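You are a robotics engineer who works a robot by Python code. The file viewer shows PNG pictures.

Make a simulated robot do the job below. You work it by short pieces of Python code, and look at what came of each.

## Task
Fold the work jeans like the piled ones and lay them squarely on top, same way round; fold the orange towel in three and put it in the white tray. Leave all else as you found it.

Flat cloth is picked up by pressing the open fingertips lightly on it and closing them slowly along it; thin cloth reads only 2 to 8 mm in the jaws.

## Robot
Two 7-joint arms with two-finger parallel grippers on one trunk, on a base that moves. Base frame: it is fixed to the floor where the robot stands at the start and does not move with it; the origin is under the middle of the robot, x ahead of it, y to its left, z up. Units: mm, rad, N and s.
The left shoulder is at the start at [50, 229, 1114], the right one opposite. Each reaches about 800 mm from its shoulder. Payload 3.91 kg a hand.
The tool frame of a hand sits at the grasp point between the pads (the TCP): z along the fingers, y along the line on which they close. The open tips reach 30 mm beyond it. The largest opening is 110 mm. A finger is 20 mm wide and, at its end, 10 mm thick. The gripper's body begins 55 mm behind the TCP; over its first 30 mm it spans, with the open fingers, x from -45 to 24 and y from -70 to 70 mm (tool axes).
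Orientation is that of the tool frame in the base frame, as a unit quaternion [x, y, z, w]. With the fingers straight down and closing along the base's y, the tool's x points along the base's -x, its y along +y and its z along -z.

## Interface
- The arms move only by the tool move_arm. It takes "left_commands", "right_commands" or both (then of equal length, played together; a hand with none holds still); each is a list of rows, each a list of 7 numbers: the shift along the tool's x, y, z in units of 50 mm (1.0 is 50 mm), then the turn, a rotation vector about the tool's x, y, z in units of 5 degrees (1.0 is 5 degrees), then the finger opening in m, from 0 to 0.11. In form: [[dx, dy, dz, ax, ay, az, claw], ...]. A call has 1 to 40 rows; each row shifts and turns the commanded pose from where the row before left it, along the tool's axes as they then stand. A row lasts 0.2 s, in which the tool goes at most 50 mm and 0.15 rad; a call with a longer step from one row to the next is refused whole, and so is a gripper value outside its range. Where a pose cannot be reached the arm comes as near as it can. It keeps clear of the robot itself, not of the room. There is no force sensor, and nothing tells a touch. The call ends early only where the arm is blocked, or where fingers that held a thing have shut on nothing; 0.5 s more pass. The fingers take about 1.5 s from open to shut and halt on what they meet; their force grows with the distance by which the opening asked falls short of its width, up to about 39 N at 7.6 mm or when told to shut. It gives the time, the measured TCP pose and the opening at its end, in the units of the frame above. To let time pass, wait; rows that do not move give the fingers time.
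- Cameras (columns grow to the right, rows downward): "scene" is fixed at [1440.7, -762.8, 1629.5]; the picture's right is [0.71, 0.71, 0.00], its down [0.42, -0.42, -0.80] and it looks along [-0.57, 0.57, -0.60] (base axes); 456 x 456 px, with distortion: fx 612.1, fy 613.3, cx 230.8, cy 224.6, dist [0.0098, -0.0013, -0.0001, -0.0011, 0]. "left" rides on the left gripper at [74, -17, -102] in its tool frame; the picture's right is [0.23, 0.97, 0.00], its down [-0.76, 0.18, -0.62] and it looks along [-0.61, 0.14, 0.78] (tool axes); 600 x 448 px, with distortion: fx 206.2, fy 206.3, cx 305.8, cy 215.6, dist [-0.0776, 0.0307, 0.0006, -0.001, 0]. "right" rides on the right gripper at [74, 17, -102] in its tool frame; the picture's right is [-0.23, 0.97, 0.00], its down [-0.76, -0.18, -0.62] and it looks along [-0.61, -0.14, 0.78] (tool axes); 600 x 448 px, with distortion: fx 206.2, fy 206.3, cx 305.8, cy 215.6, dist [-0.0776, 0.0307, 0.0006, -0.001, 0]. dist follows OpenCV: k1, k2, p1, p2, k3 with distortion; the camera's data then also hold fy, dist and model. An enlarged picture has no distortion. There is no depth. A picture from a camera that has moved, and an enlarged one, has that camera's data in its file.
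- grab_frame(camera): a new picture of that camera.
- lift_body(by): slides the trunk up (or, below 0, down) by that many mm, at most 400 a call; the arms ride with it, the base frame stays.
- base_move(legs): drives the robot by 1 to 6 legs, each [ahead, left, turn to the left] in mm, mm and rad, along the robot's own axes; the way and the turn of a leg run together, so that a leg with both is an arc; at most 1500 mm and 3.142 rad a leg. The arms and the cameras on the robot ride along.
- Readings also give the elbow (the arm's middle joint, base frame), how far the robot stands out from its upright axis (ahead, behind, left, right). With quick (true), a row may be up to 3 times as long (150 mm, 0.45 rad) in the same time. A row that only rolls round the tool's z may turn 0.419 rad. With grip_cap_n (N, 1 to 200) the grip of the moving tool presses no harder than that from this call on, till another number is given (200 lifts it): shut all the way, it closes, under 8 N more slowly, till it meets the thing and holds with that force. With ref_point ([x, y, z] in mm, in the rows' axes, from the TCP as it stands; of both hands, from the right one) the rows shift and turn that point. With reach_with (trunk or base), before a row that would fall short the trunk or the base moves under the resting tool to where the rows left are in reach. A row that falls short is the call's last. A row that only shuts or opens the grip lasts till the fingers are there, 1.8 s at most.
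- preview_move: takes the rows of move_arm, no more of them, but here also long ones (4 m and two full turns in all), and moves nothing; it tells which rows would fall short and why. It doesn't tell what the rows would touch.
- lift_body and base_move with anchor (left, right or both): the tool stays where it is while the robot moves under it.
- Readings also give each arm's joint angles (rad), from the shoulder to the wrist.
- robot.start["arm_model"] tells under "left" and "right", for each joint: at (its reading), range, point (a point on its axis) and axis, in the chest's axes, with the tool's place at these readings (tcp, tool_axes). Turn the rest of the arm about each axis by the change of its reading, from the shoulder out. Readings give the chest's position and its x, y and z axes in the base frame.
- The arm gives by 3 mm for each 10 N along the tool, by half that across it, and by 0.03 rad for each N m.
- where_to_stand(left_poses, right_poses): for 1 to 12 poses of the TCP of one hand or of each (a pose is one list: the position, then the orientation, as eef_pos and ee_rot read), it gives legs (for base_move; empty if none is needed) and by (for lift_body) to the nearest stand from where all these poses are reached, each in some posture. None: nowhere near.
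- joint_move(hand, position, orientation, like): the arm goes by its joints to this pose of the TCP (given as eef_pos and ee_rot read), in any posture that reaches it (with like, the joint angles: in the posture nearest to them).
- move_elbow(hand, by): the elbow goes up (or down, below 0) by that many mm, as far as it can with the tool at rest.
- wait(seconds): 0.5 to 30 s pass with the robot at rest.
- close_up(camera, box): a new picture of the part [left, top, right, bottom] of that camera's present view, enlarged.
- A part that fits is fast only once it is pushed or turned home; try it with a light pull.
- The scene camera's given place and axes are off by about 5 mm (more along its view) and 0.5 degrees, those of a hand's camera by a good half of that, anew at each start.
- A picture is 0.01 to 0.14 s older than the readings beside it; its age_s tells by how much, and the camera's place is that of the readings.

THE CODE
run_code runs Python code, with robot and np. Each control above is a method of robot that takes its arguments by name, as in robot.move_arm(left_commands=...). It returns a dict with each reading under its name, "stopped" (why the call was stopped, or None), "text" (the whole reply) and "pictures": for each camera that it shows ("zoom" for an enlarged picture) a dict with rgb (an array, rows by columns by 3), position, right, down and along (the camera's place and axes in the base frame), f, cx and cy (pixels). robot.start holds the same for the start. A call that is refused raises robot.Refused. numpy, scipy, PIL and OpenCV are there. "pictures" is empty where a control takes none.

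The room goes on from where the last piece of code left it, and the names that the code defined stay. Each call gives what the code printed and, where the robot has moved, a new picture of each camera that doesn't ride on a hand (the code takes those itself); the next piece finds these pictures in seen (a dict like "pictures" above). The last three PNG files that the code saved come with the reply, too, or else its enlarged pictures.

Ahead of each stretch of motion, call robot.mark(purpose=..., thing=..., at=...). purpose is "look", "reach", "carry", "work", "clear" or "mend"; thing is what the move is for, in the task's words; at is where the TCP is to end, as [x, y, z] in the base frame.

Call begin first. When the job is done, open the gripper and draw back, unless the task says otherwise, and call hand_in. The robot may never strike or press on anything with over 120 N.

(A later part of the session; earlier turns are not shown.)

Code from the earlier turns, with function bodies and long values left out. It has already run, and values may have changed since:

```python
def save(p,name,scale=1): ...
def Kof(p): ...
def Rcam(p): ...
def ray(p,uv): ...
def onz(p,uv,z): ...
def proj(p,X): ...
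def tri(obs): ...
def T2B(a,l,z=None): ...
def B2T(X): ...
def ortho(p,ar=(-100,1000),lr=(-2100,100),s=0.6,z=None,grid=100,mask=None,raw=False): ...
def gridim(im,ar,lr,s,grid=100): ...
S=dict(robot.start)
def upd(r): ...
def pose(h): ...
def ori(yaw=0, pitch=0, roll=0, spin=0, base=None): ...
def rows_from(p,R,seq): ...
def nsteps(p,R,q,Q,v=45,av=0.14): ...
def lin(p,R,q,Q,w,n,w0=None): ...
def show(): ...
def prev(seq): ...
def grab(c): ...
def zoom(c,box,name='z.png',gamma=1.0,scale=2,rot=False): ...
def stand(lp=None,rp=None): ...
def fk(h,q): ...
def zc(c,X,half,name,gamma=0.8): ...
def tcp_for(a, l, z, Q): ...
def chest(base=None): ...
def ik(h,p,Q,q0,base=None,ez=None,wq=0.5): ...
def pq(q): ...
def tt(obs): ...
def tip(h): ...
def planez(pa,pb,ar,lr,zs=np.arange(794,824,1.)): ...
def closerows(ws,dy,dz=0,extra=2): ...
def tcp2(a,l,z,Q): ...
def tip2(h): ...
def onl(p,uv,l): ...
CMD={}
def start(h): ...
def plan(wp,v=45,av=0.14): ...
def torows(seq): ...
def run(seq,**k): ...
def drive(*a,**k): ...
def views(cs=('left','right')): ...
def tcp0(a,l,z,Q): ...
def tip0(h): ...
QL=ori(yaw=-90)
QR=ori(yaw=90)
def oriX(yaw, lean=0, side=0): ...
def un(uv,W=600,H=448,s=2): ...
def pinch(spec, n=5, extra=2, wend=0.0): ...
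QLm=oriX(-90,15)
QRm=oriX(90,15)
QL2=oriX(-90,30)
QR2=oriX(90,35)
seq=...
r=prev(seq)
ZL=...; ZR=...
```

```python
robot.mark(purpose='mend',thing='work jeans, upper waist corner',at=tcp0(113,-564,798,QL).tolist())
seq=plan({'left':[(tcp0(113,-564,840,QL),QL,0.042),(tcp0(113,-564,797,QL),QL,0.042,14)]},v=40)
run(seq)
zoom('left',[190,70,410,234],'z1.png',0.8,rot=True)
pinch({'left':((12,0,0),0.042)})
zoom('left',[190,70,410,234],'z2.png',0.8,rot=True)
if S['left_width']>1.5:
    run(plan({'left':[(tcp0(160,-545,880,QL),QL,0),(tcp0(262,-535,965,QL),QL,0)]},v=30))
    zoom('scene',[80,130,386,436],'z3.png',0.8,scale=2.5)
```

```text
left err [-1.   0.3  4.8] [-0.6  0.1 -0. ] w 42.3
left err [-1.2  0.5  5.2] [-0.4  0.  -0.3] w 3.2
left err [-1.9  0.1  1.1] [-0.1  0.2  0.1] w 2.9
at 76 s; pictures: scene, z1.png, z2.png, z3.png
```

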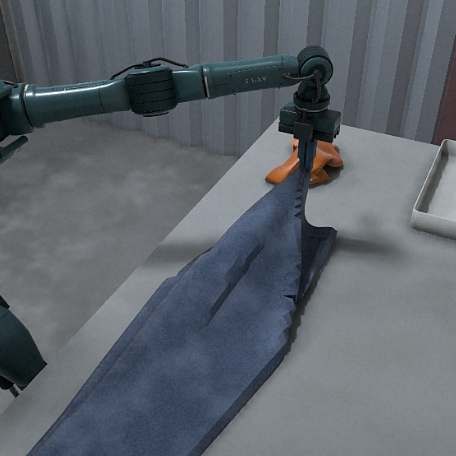

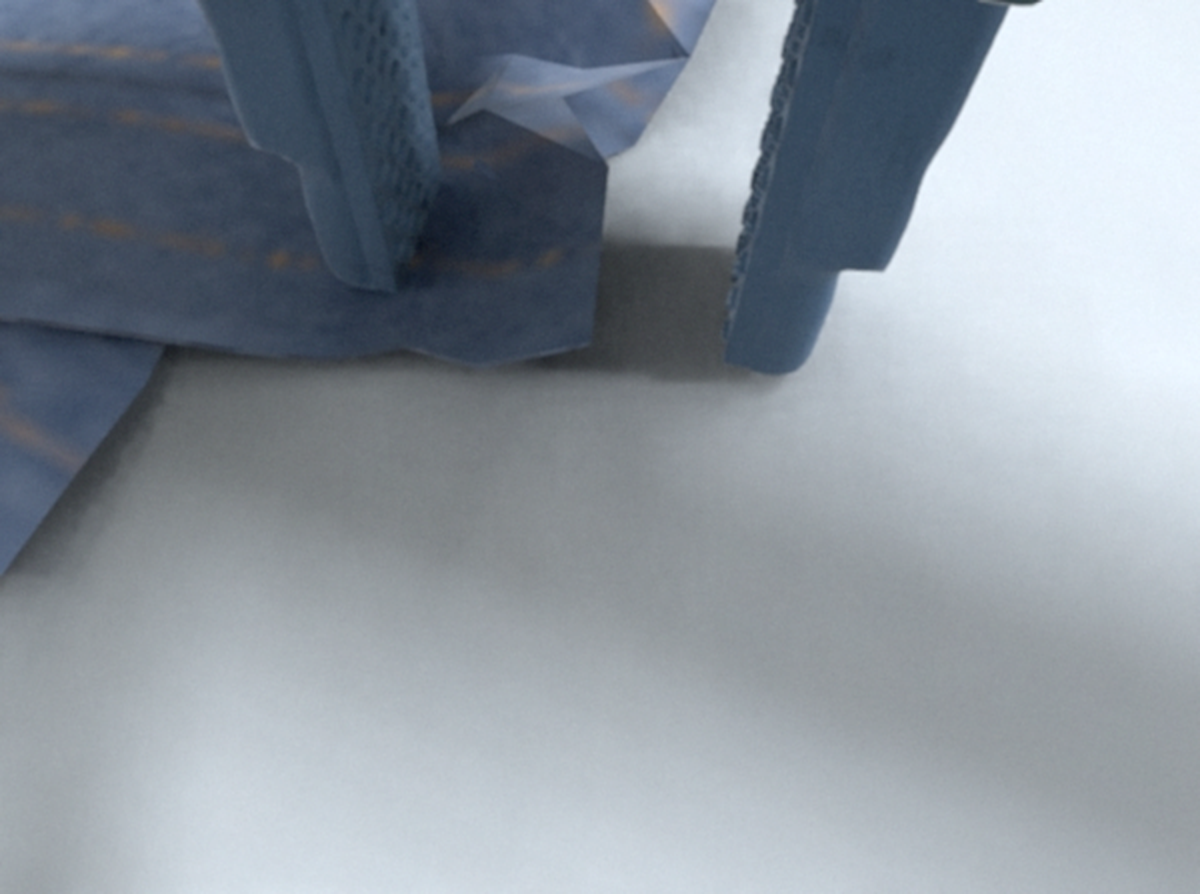

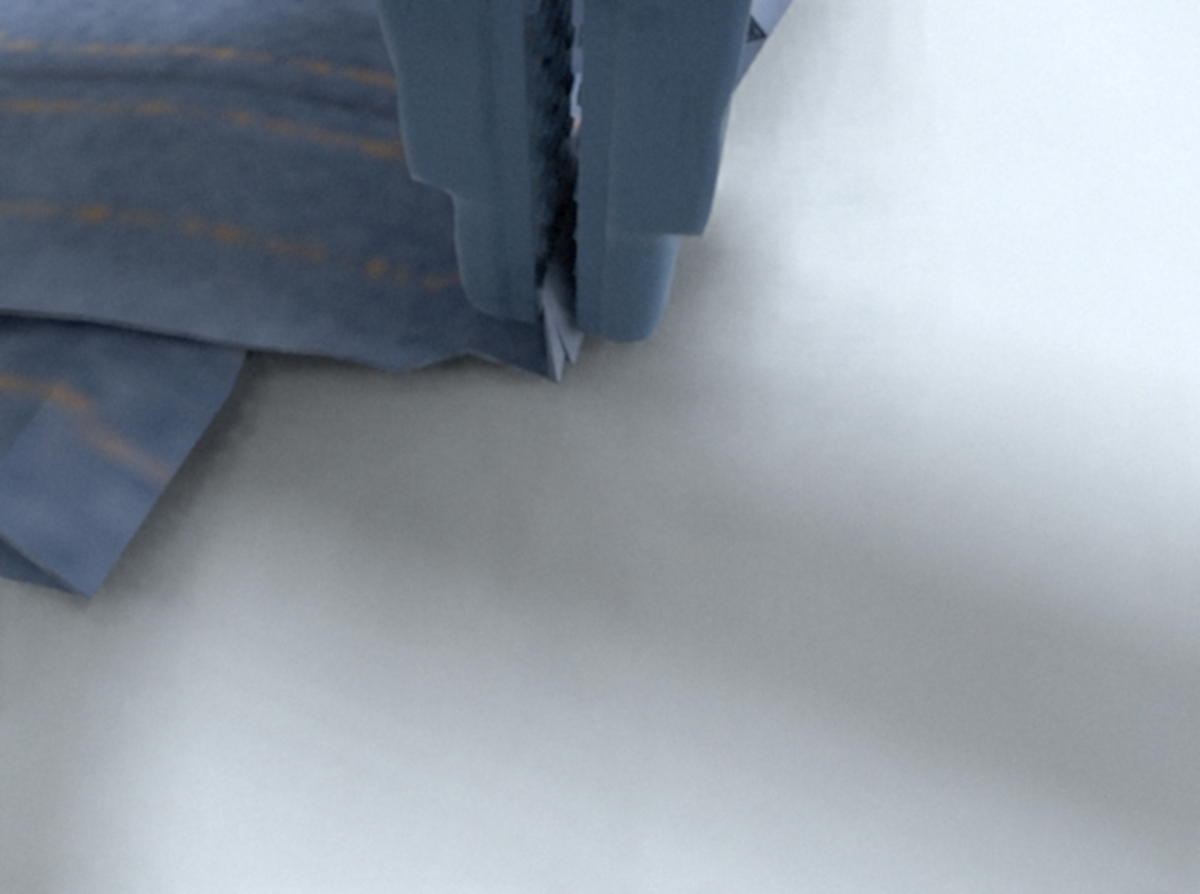

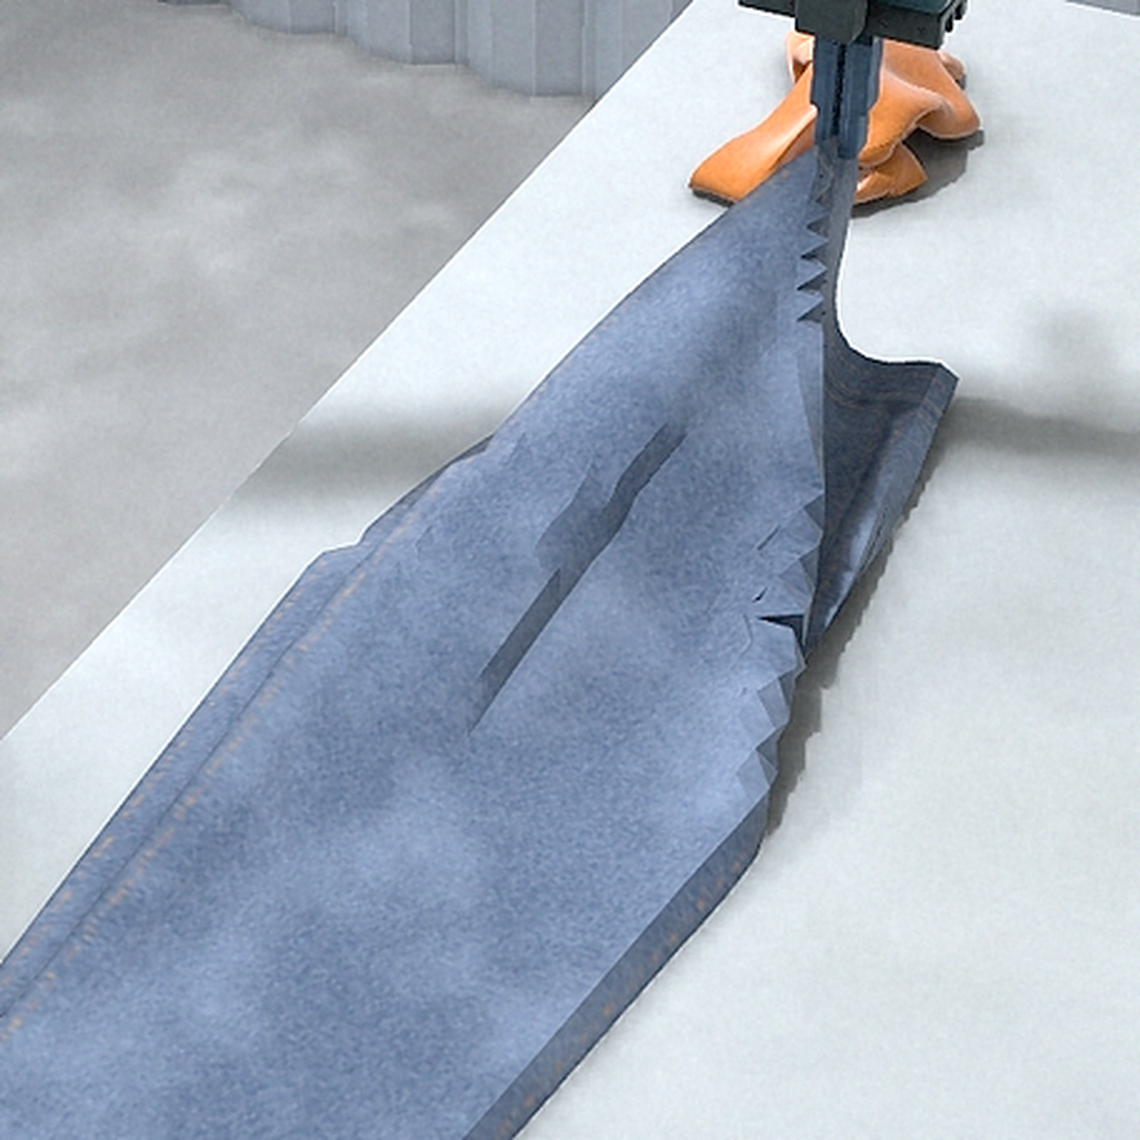

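```python
ZR=zoom('right',[150,0,480,246],'z1.png',0.8,rot=True)
ZL=zoom('left',[100,0,480,280],'z2.png',0.8,rot=True)
ortho(grab('scene'),ar=(0,450),lr=(-1250,-400),s=1.5,z=806).save('o0.png')
```

```text
at 76 s; pictures: z1.png, z2.png, o0.png
```

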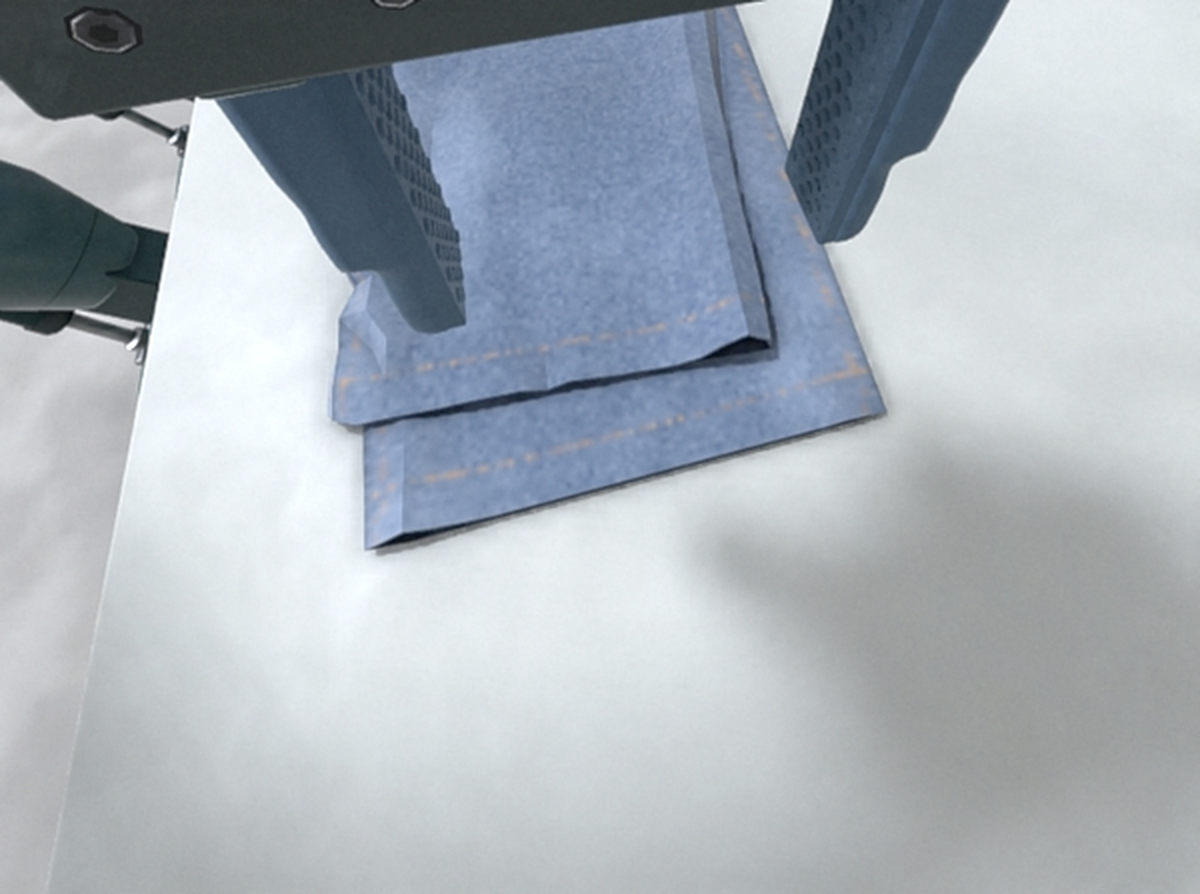

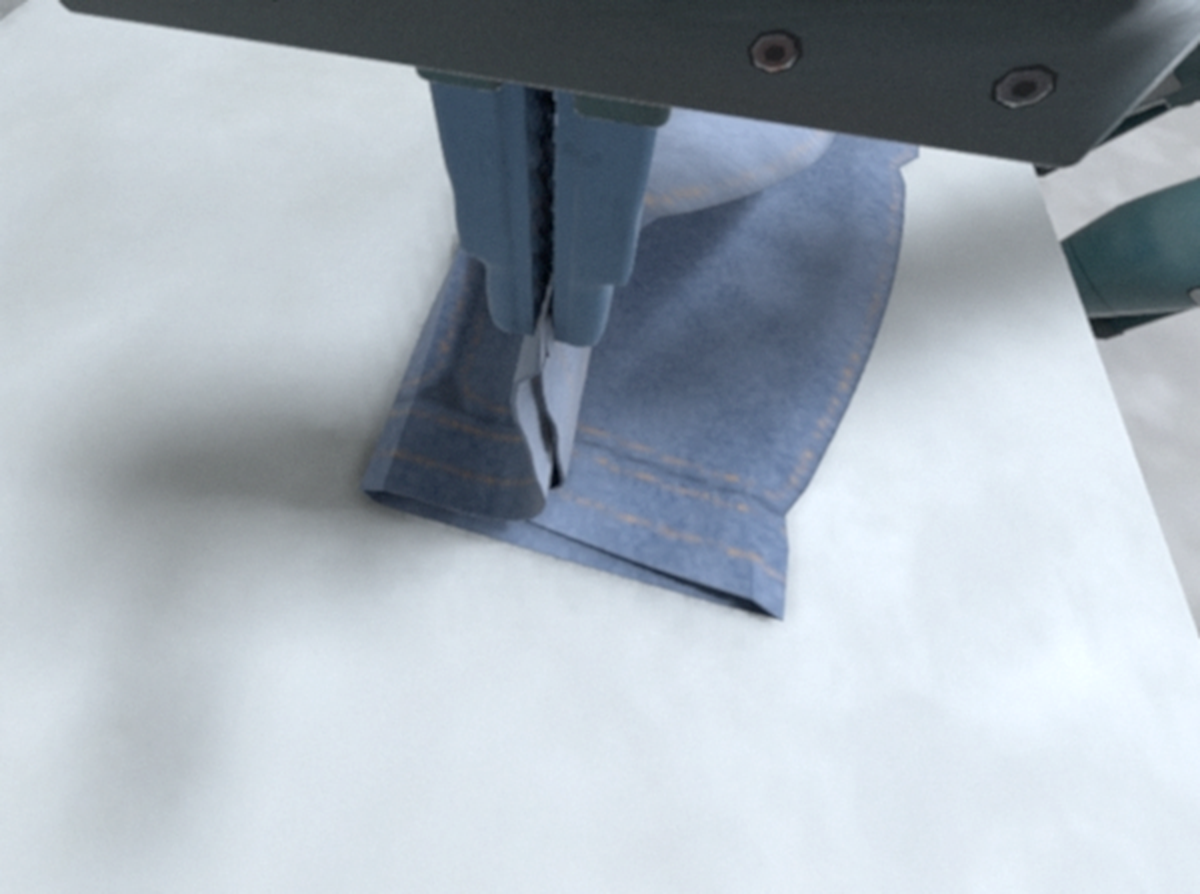

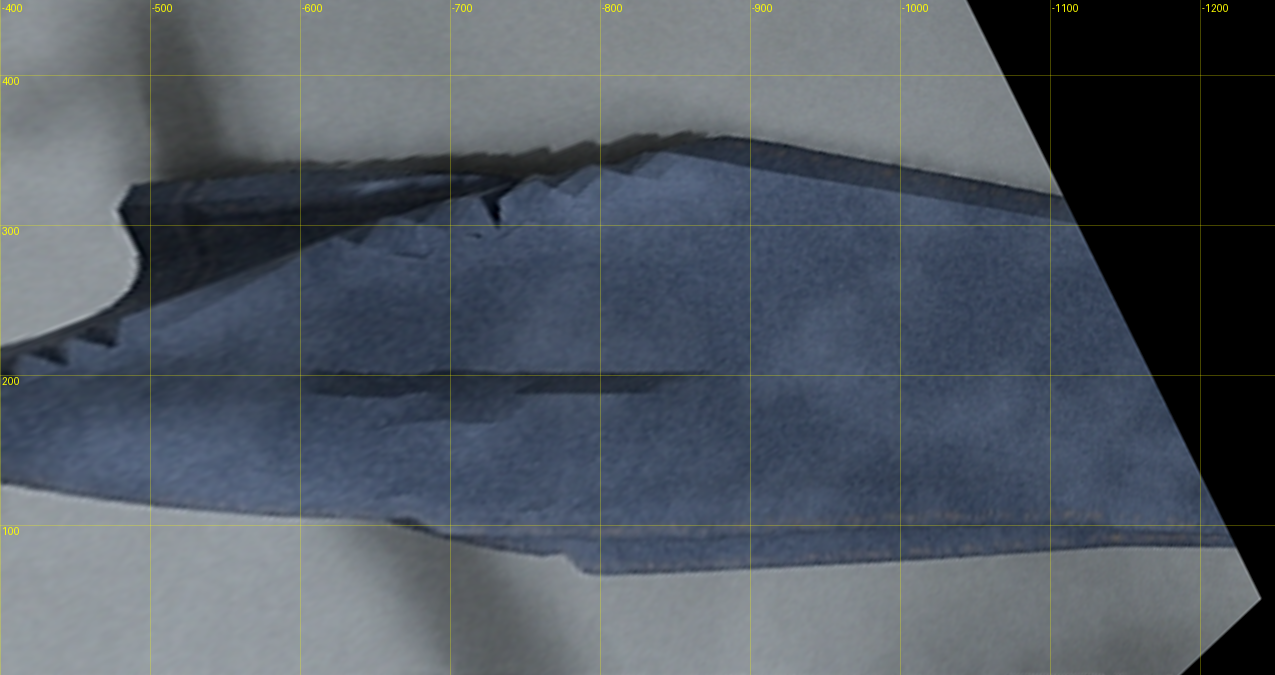

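```python
ZRa=ZR
robot.mark(purpose='mend',thing='work jeans, upper hem corner',at=tcp0(88,-1505,812,QR).tolist())
run(plan({'right':[(tcp0(90,-1508,862,QR),QR,0.042)]},v=40))
ZRb=zoom('right',[160,10,460,234],'z1.png',0.8,rot=True)
ortho(ZRa,ar=(30,200),lr=(-1580,-1400),s=5,z=812,grid=50).save('o1.png')
ortho(ZRb,ar=(30,200),lr=(-1580,-1400),s=5,z=812,grid=50).save('o2.png')
```

```text
right err [1.  0.1 0.4] [ 0.3  0.1 -0.1] w 41.8
at 77 s; pictures: scene, z1.png, o1.png, o2.png
```

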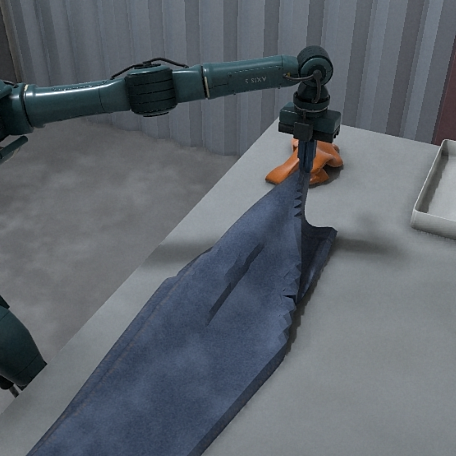

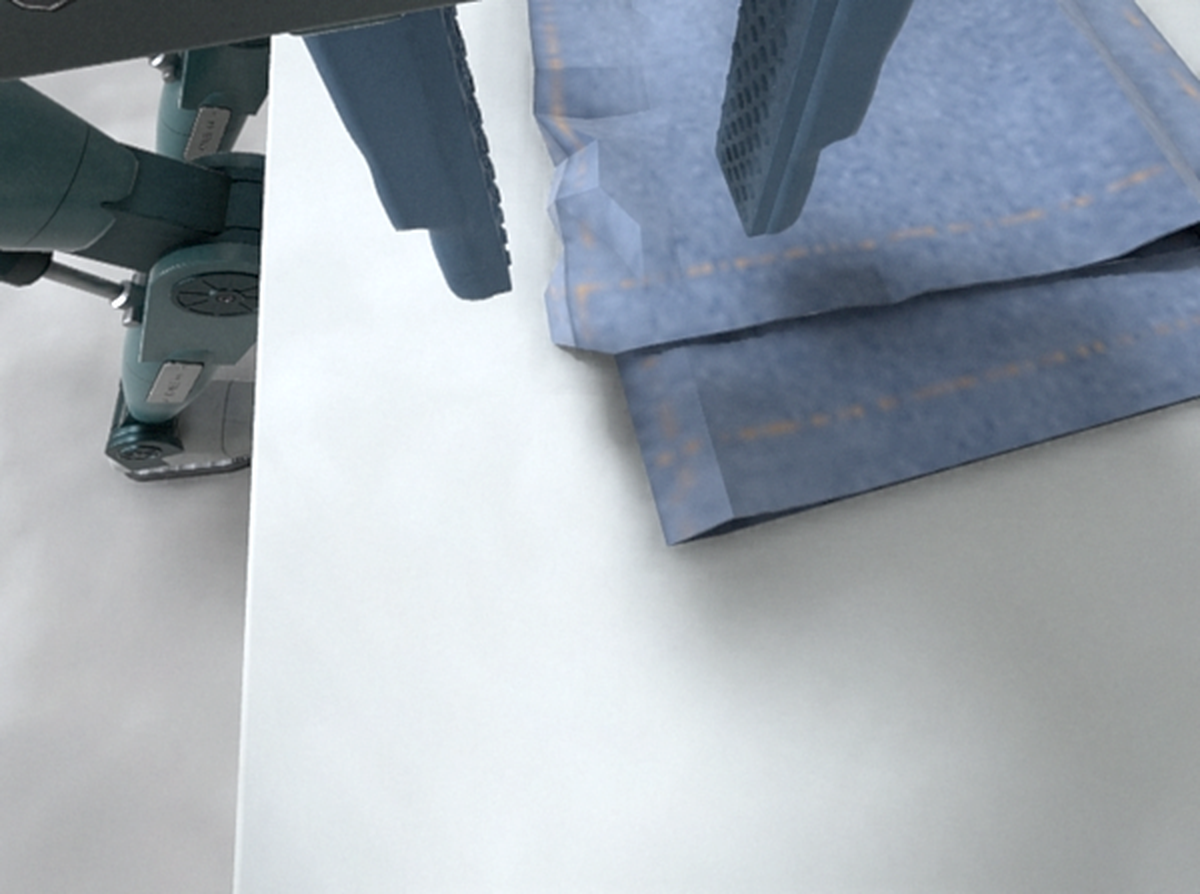

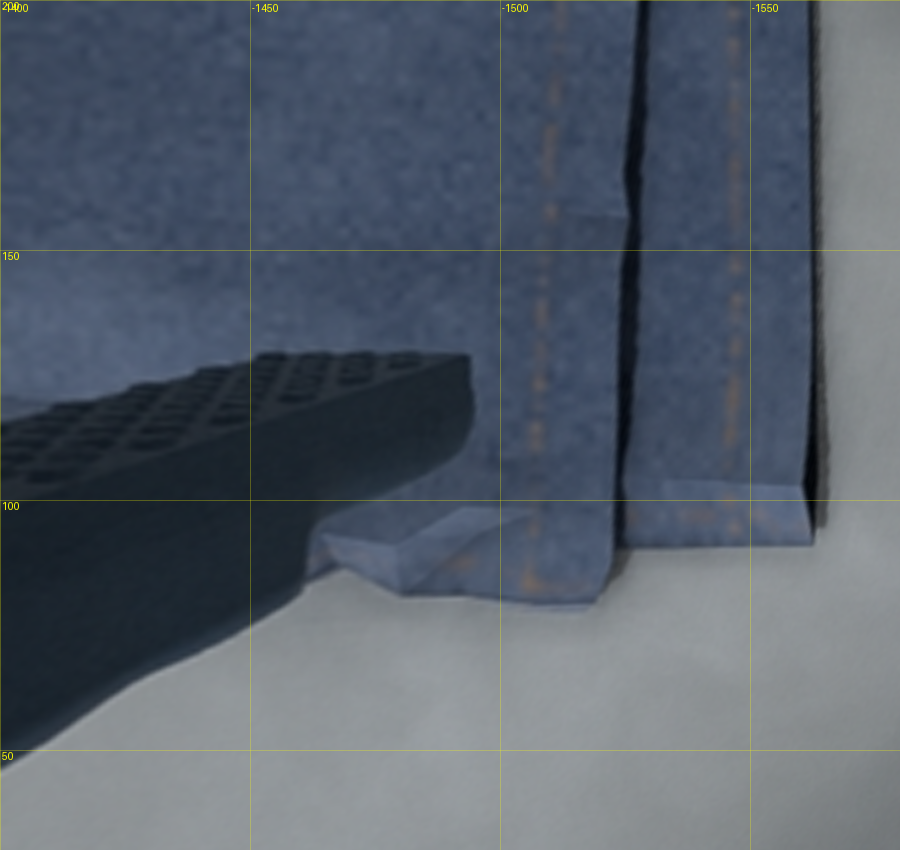

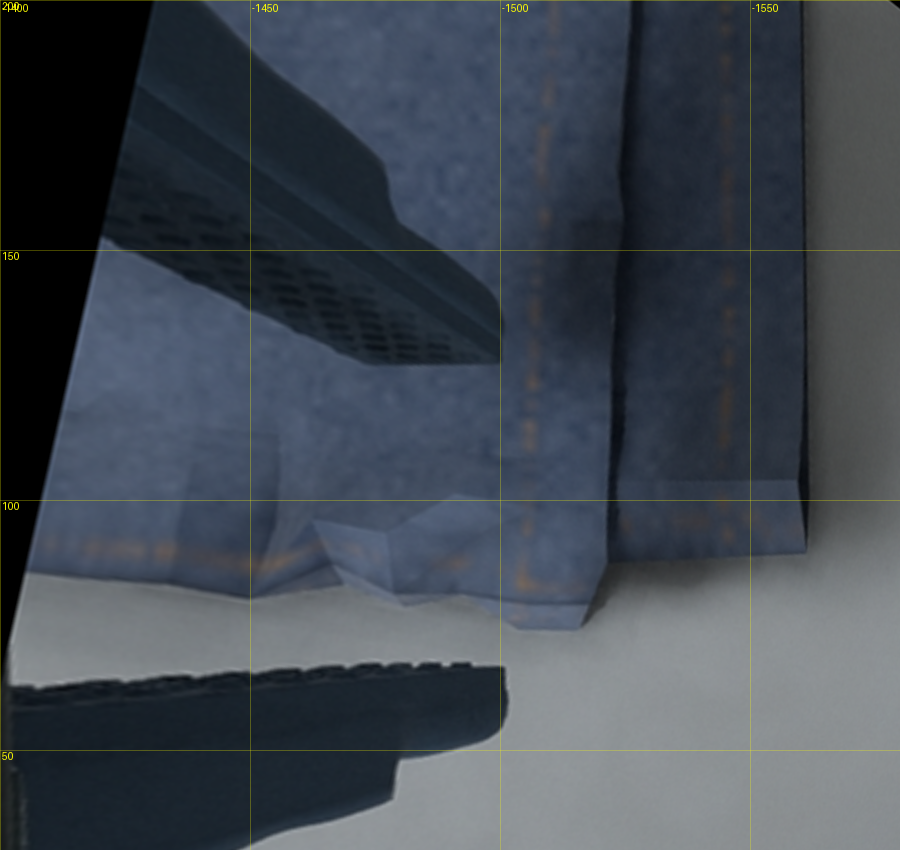

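```python
run(plan({'right':[(tcp0(87,-1507,810,QR),QR,0.042,15)]}))
pinch({'right':((0,0,0),0.042)})
zoom('right',[190,70,410,234],'z1.png',0.8,rot=True)
```

```text
right err [ 1.2  0.8 -0.8] [ 0.2  0.  -0.3] w 41.8
right err [ 0.7  0.2 -0.6] [0.2 0.  0.3] w 0.0
at 85 s; pictures: scene, z1.png
```

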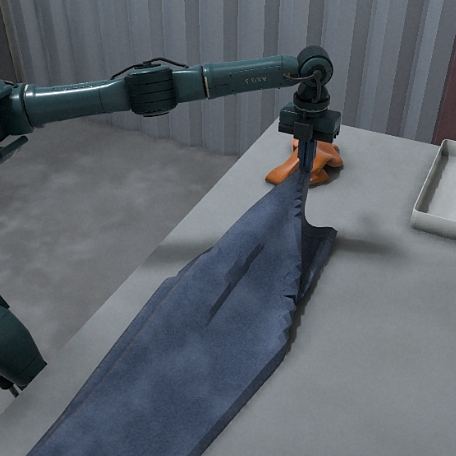

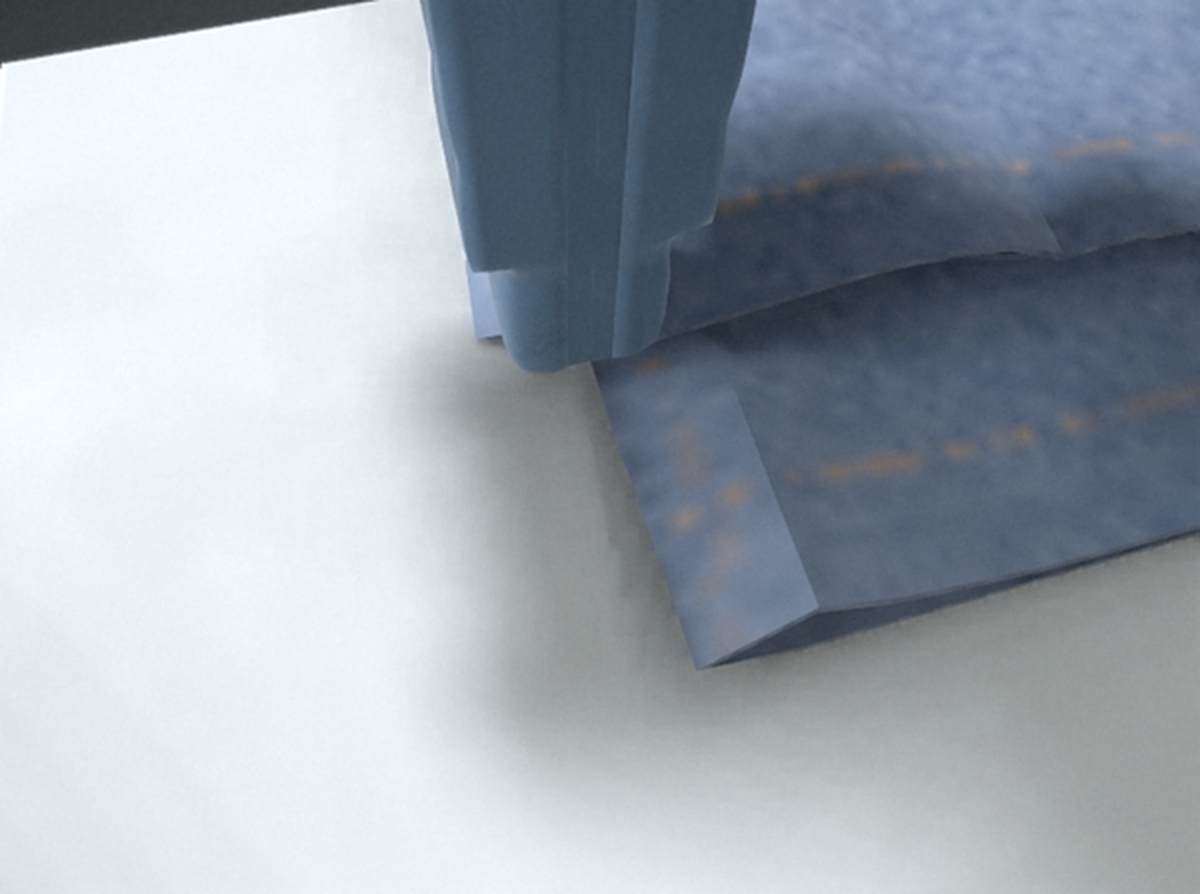

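```python
QRl=oriX(90,10)
run(plan({'right':[(tcp0(90,-1507,826,QRl),QRl,0.042,6),(tcp0(91,-1507,801.5,QRl),QRl,0.042,9)]}))
zoom('right',[190,70,410,234],'z1.png',0.8,rot=True)
pinch({'right':((-13,0,0.5),0.042)})
zoom('right',[190,70,410,234],'z2.png',0.8,rot=True)
```

```text
right err [1.3 0.3 4.2] [ 0.   0.2 -0.1] w 41.5
right err [3.  1.1 1.7] [ 0.7 -0.1 -0.1] w 3.5
at 89 s; pictures: scene, z1.png, z2.png
```

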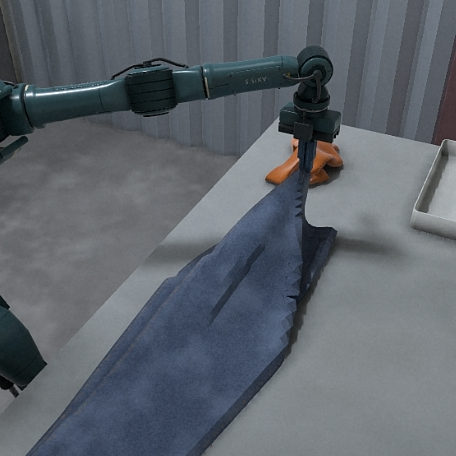

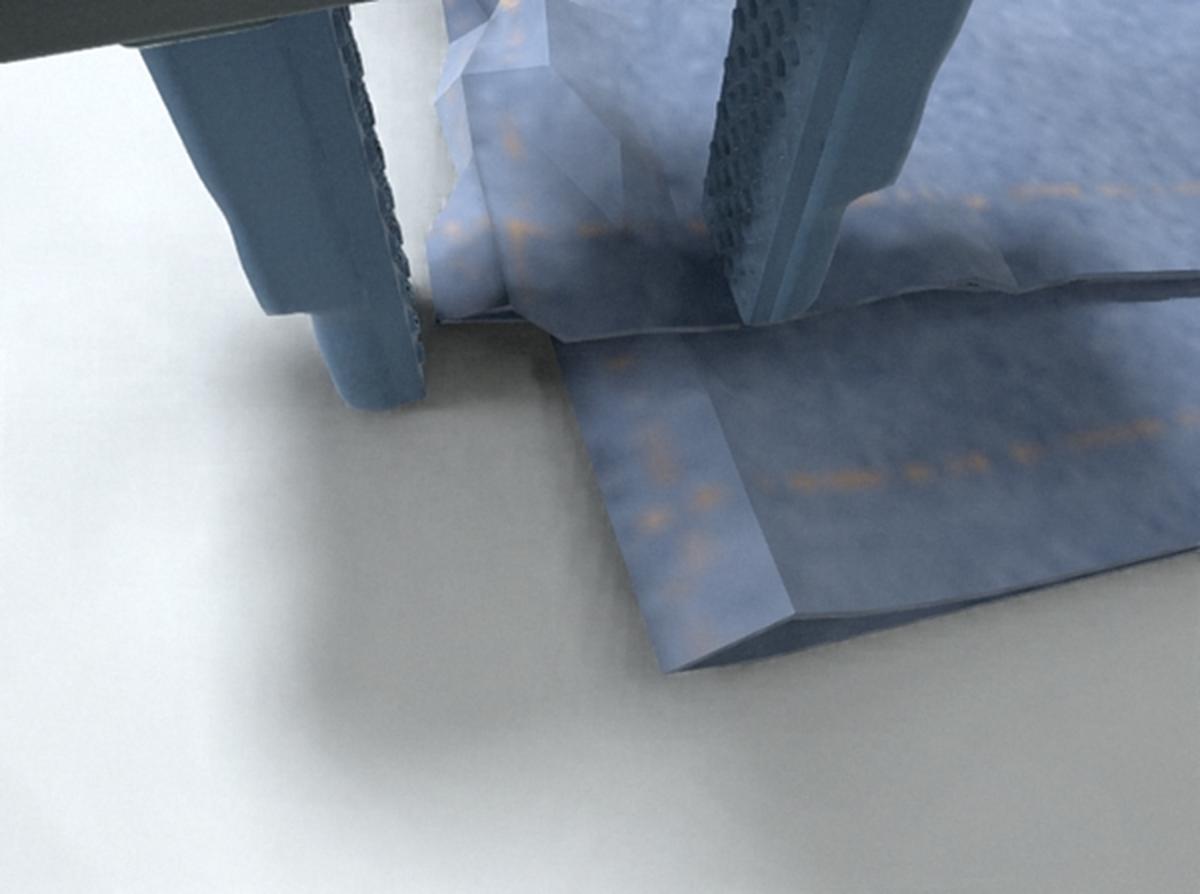

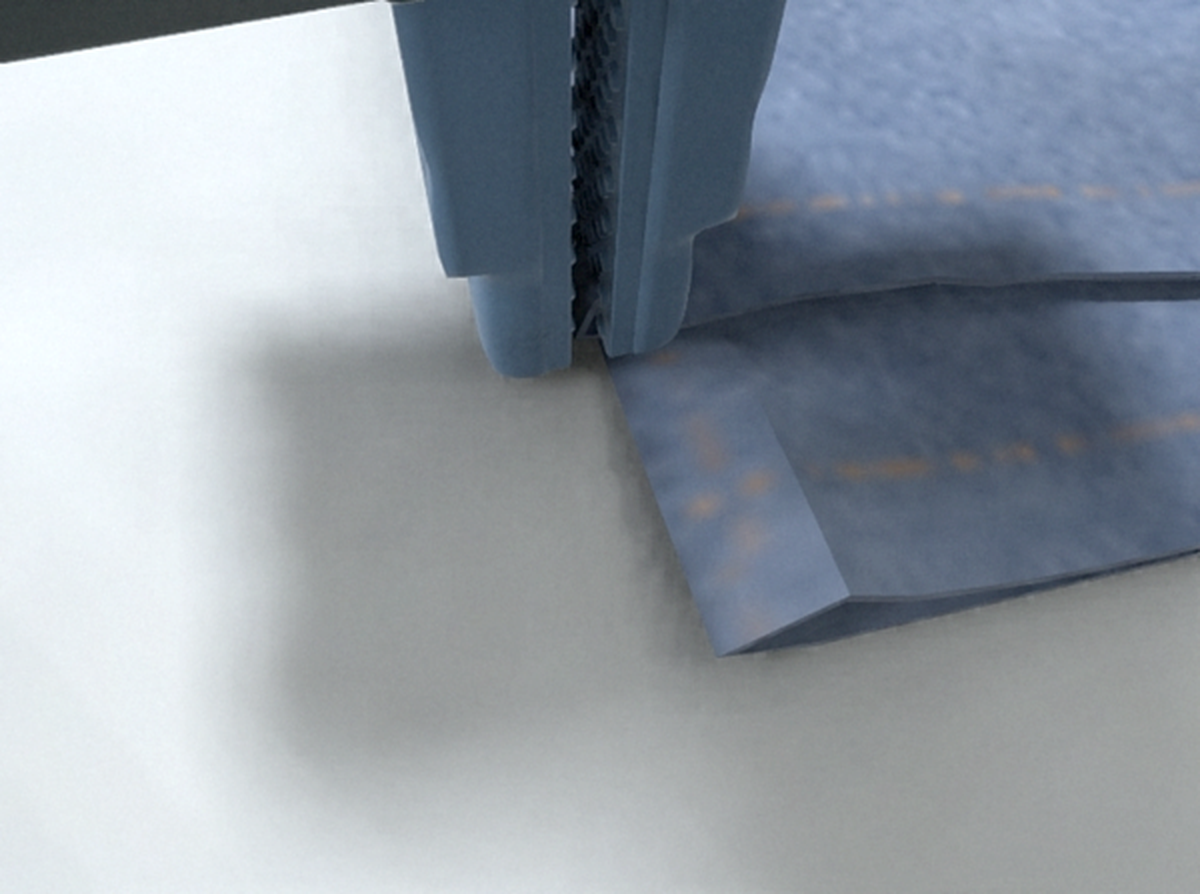

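```python
robot.mark(purpose='mend',thing='work jeans, stretch the upper leg and lay it straight',at=tcp0(108,-1552,815,QR).tolist())
run(plan({'left':[(tcp0(270,-530,970,QL),QL,0),(tcp0(325,-522,995,QL),QL,0)],'right':[(tcp0(115,-1528,870,QRl),QRl,0),(tcp0(215,-1543,965,QR),QR,0)]},v=25))
zoom('scene',[20,100,376,456],'z1.png',0.8,scale=2.5)
views()
```

```text
left err [-65.  -12.9 -30.2] [-0.1  0.1 -0. ] w 2.9
right err [-132.1   32.1 -147. ] [10.2 -0.2  0.1] w 3.5
at 89 s; pictures: scene, z1.png, left.png, right.png
```

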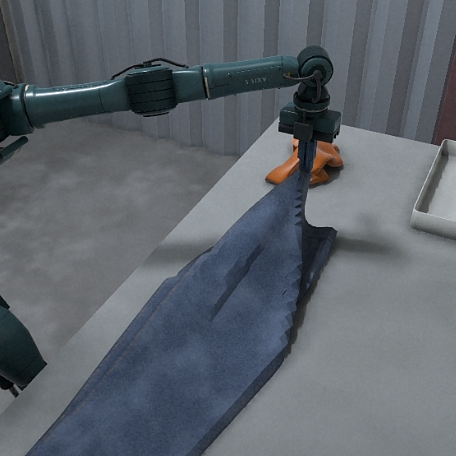

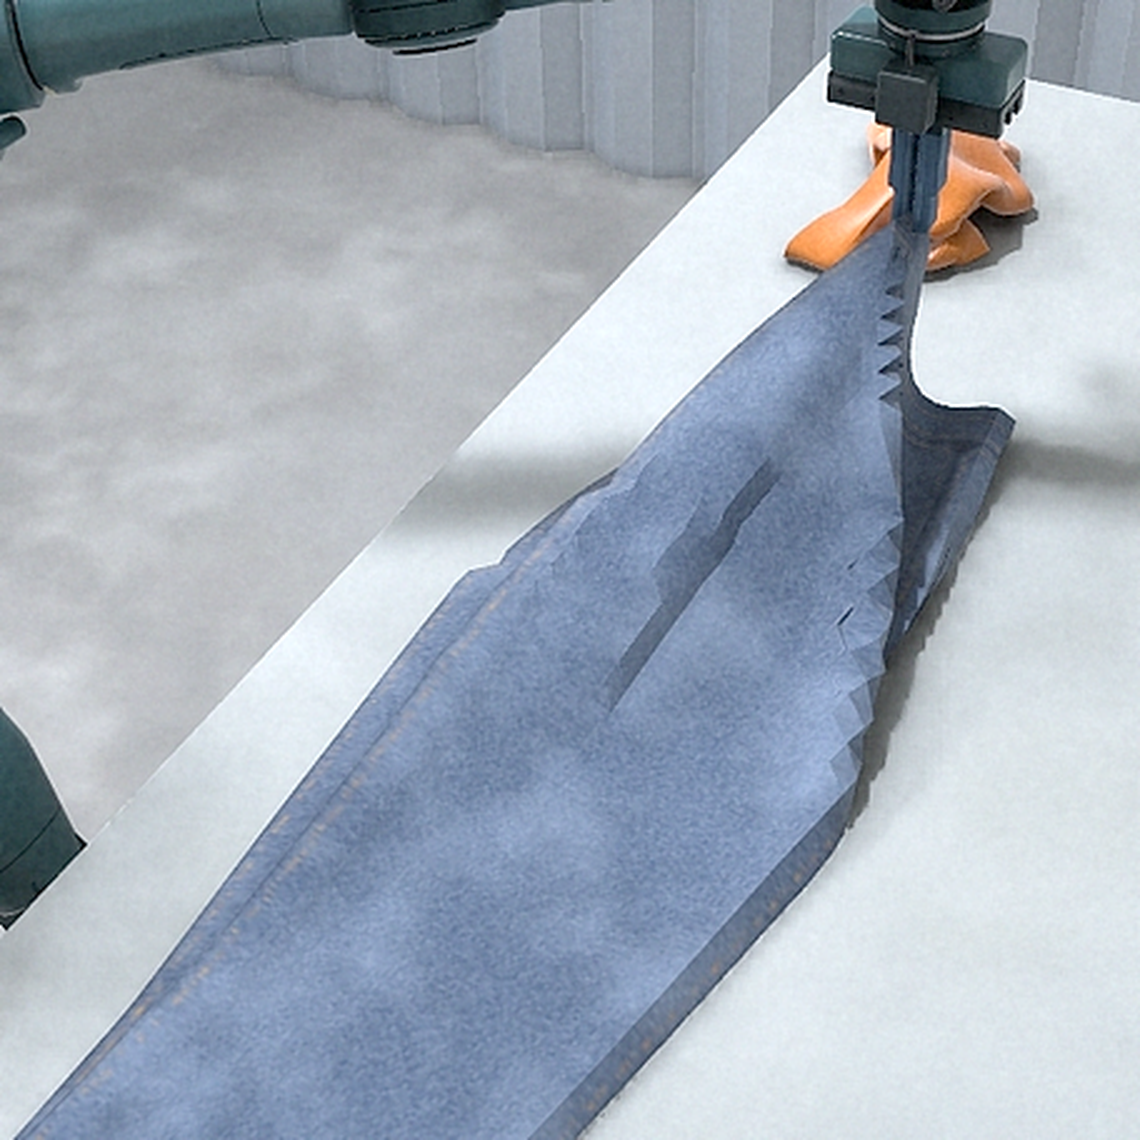

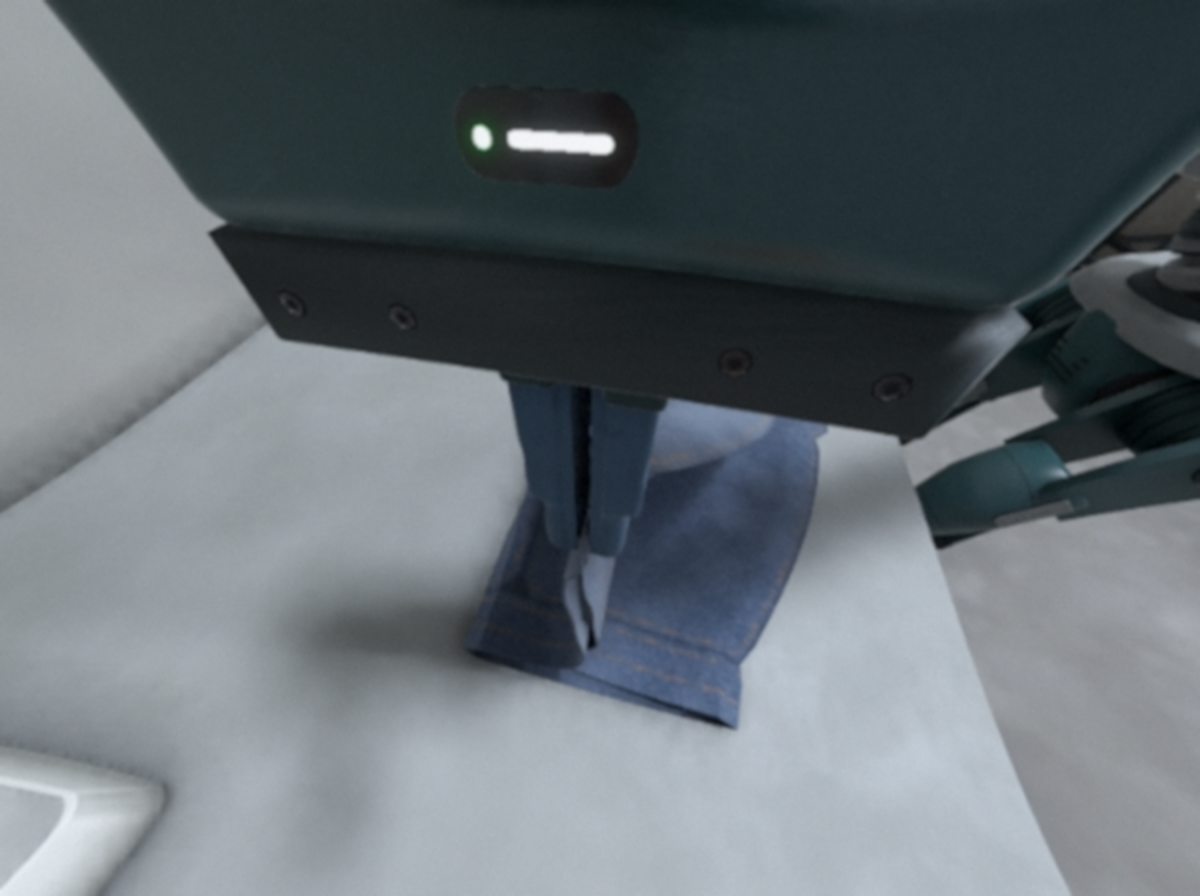

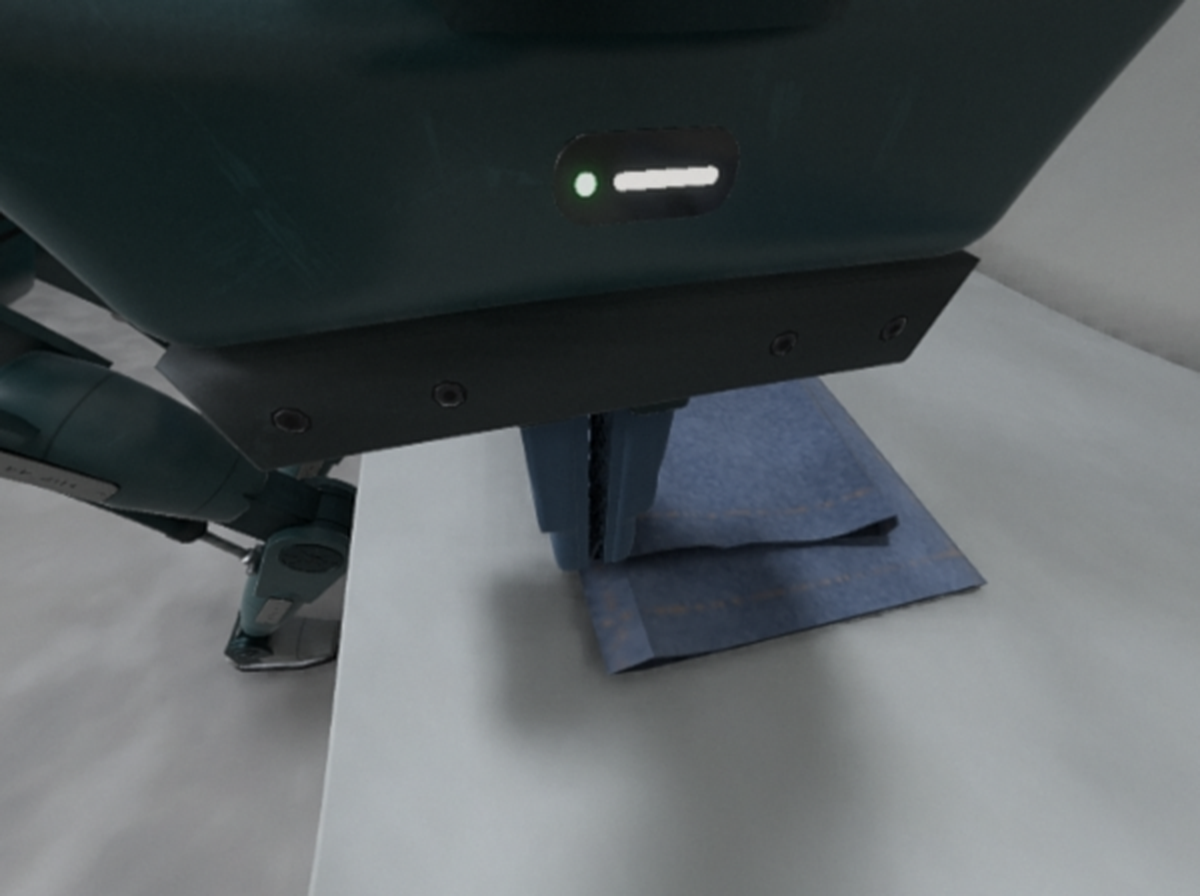

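```python
CMD.clear();show()
def run(seq,force=False,**k):
    rows=torows(seq);n=len(next(iter(rows.values())))
    assert n<=40,n
    if not force and 'reach_with' not in k:
        kk={x:k[x] for x in k if x in('quick',)}
        t=robot.preview_move(**rows)['text']
        if 'every row' not in t: raise RuntimeError(t)
    r=upd(robot.move_arm(**rows,**k))
    bad=bool(r['stopped'])
    for h in seq:
        CMD[h]=(np.array(seq[h][-1][0],float),seq[h][-1][1]);e=B2T(pose(h)[0])-B2T(CMD[h][0]);er=np.degrees((CMD[h][1].inv()*pose(h)[1]).as_rotvec())
        print(h,'err',e,er,'w',S[h+'_width'],'q',pq(S[h+'_joint angles']))
        if np.linalg.norm(e)>16: bad=True
    if bad: CMD.clear();raise RuntimeError(r['text'])
    return r
prev(plan({'left':[(tcp0(270,-530,970,QL),QL,0),(tcp0(325,-522,995,QL),QL,0)],'right':[(tcp0(115,-1528,870,QRl),QRl,0),(tcp0(215,-1543,965,QR),QR,0)]},v=25))
QLa=oriX(-90,10);QLb=oriX(-90,20)
seq=plan({'left':[(tcp0(270,-530,970,QLa),QLa,0),(tcp0(325,-522,995,QLb),QLb,0)],'right':[(tcp0(115,-1528,870,QRl),QRl,0),(tcp0(215,-1543,965,QRl),QRl,0)]},v=25)
prev(seq)
```

```text
left T [ 260.  -534.9  994.8] w 2.9 zaxis [0.0, 0.0, -1.0] q [1.686, 0.593, -1.265, 0.115, -1.93, 1.705, 1.077] elbow [   6.  -693.7 1150.9]
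right T [   82.9 -1510.9   848. ] w 3.5 zaxis [0.18, 0.0, -0.98] q [-0.562, 2.283, -0.201, 1.958, -1.21, 0.457, 1.958] elbow [ -132.1 -1547.3  1273.1]
base T [ -308.3 -1082.3  1114.4] head 0.3 out [630.0, 300.0, 640.0, 540.0] t 89.2 stopped None
left hand would fall short: row 1, 2, 3, 4, 5, 6, 7, 8, 9 (row 1: joint 4 at its end (1 is at the shoulder); short by 4.0 mm and 0.0 rad; no clear posture reaches the last pose from here; it does with the base 200.0 mm ahead and 0.0 to the left; with reach_with the robot looks for a place from which the rows are in reach)
every row is in reach
at 89 s; pictures: scene
```

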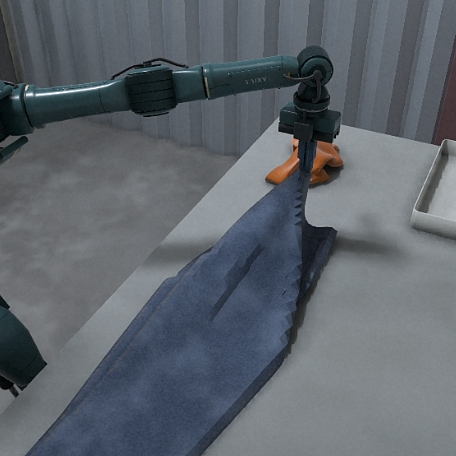

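```python
run(seq)
zoom('scene',[20,100,376,456],'z1.png',0.8,scale=2.5)
views()
```

```text
left err [-0.6 -1.8  0.4] [0.1 0.1 0.3] w 2.9 q [1.7, 0.66, -1.19, 0.21, -1.84, 1.45, 1.1]
right err [0.9 0.5 0.5] [-0.3 -0.2  0.2] w 3.5 q [-0.64, 2.34, 0.2, 1.38, -0.81, 1.03, 1.57]
at 93 s; pictures: scene, z1.png, left.png, right.png
```

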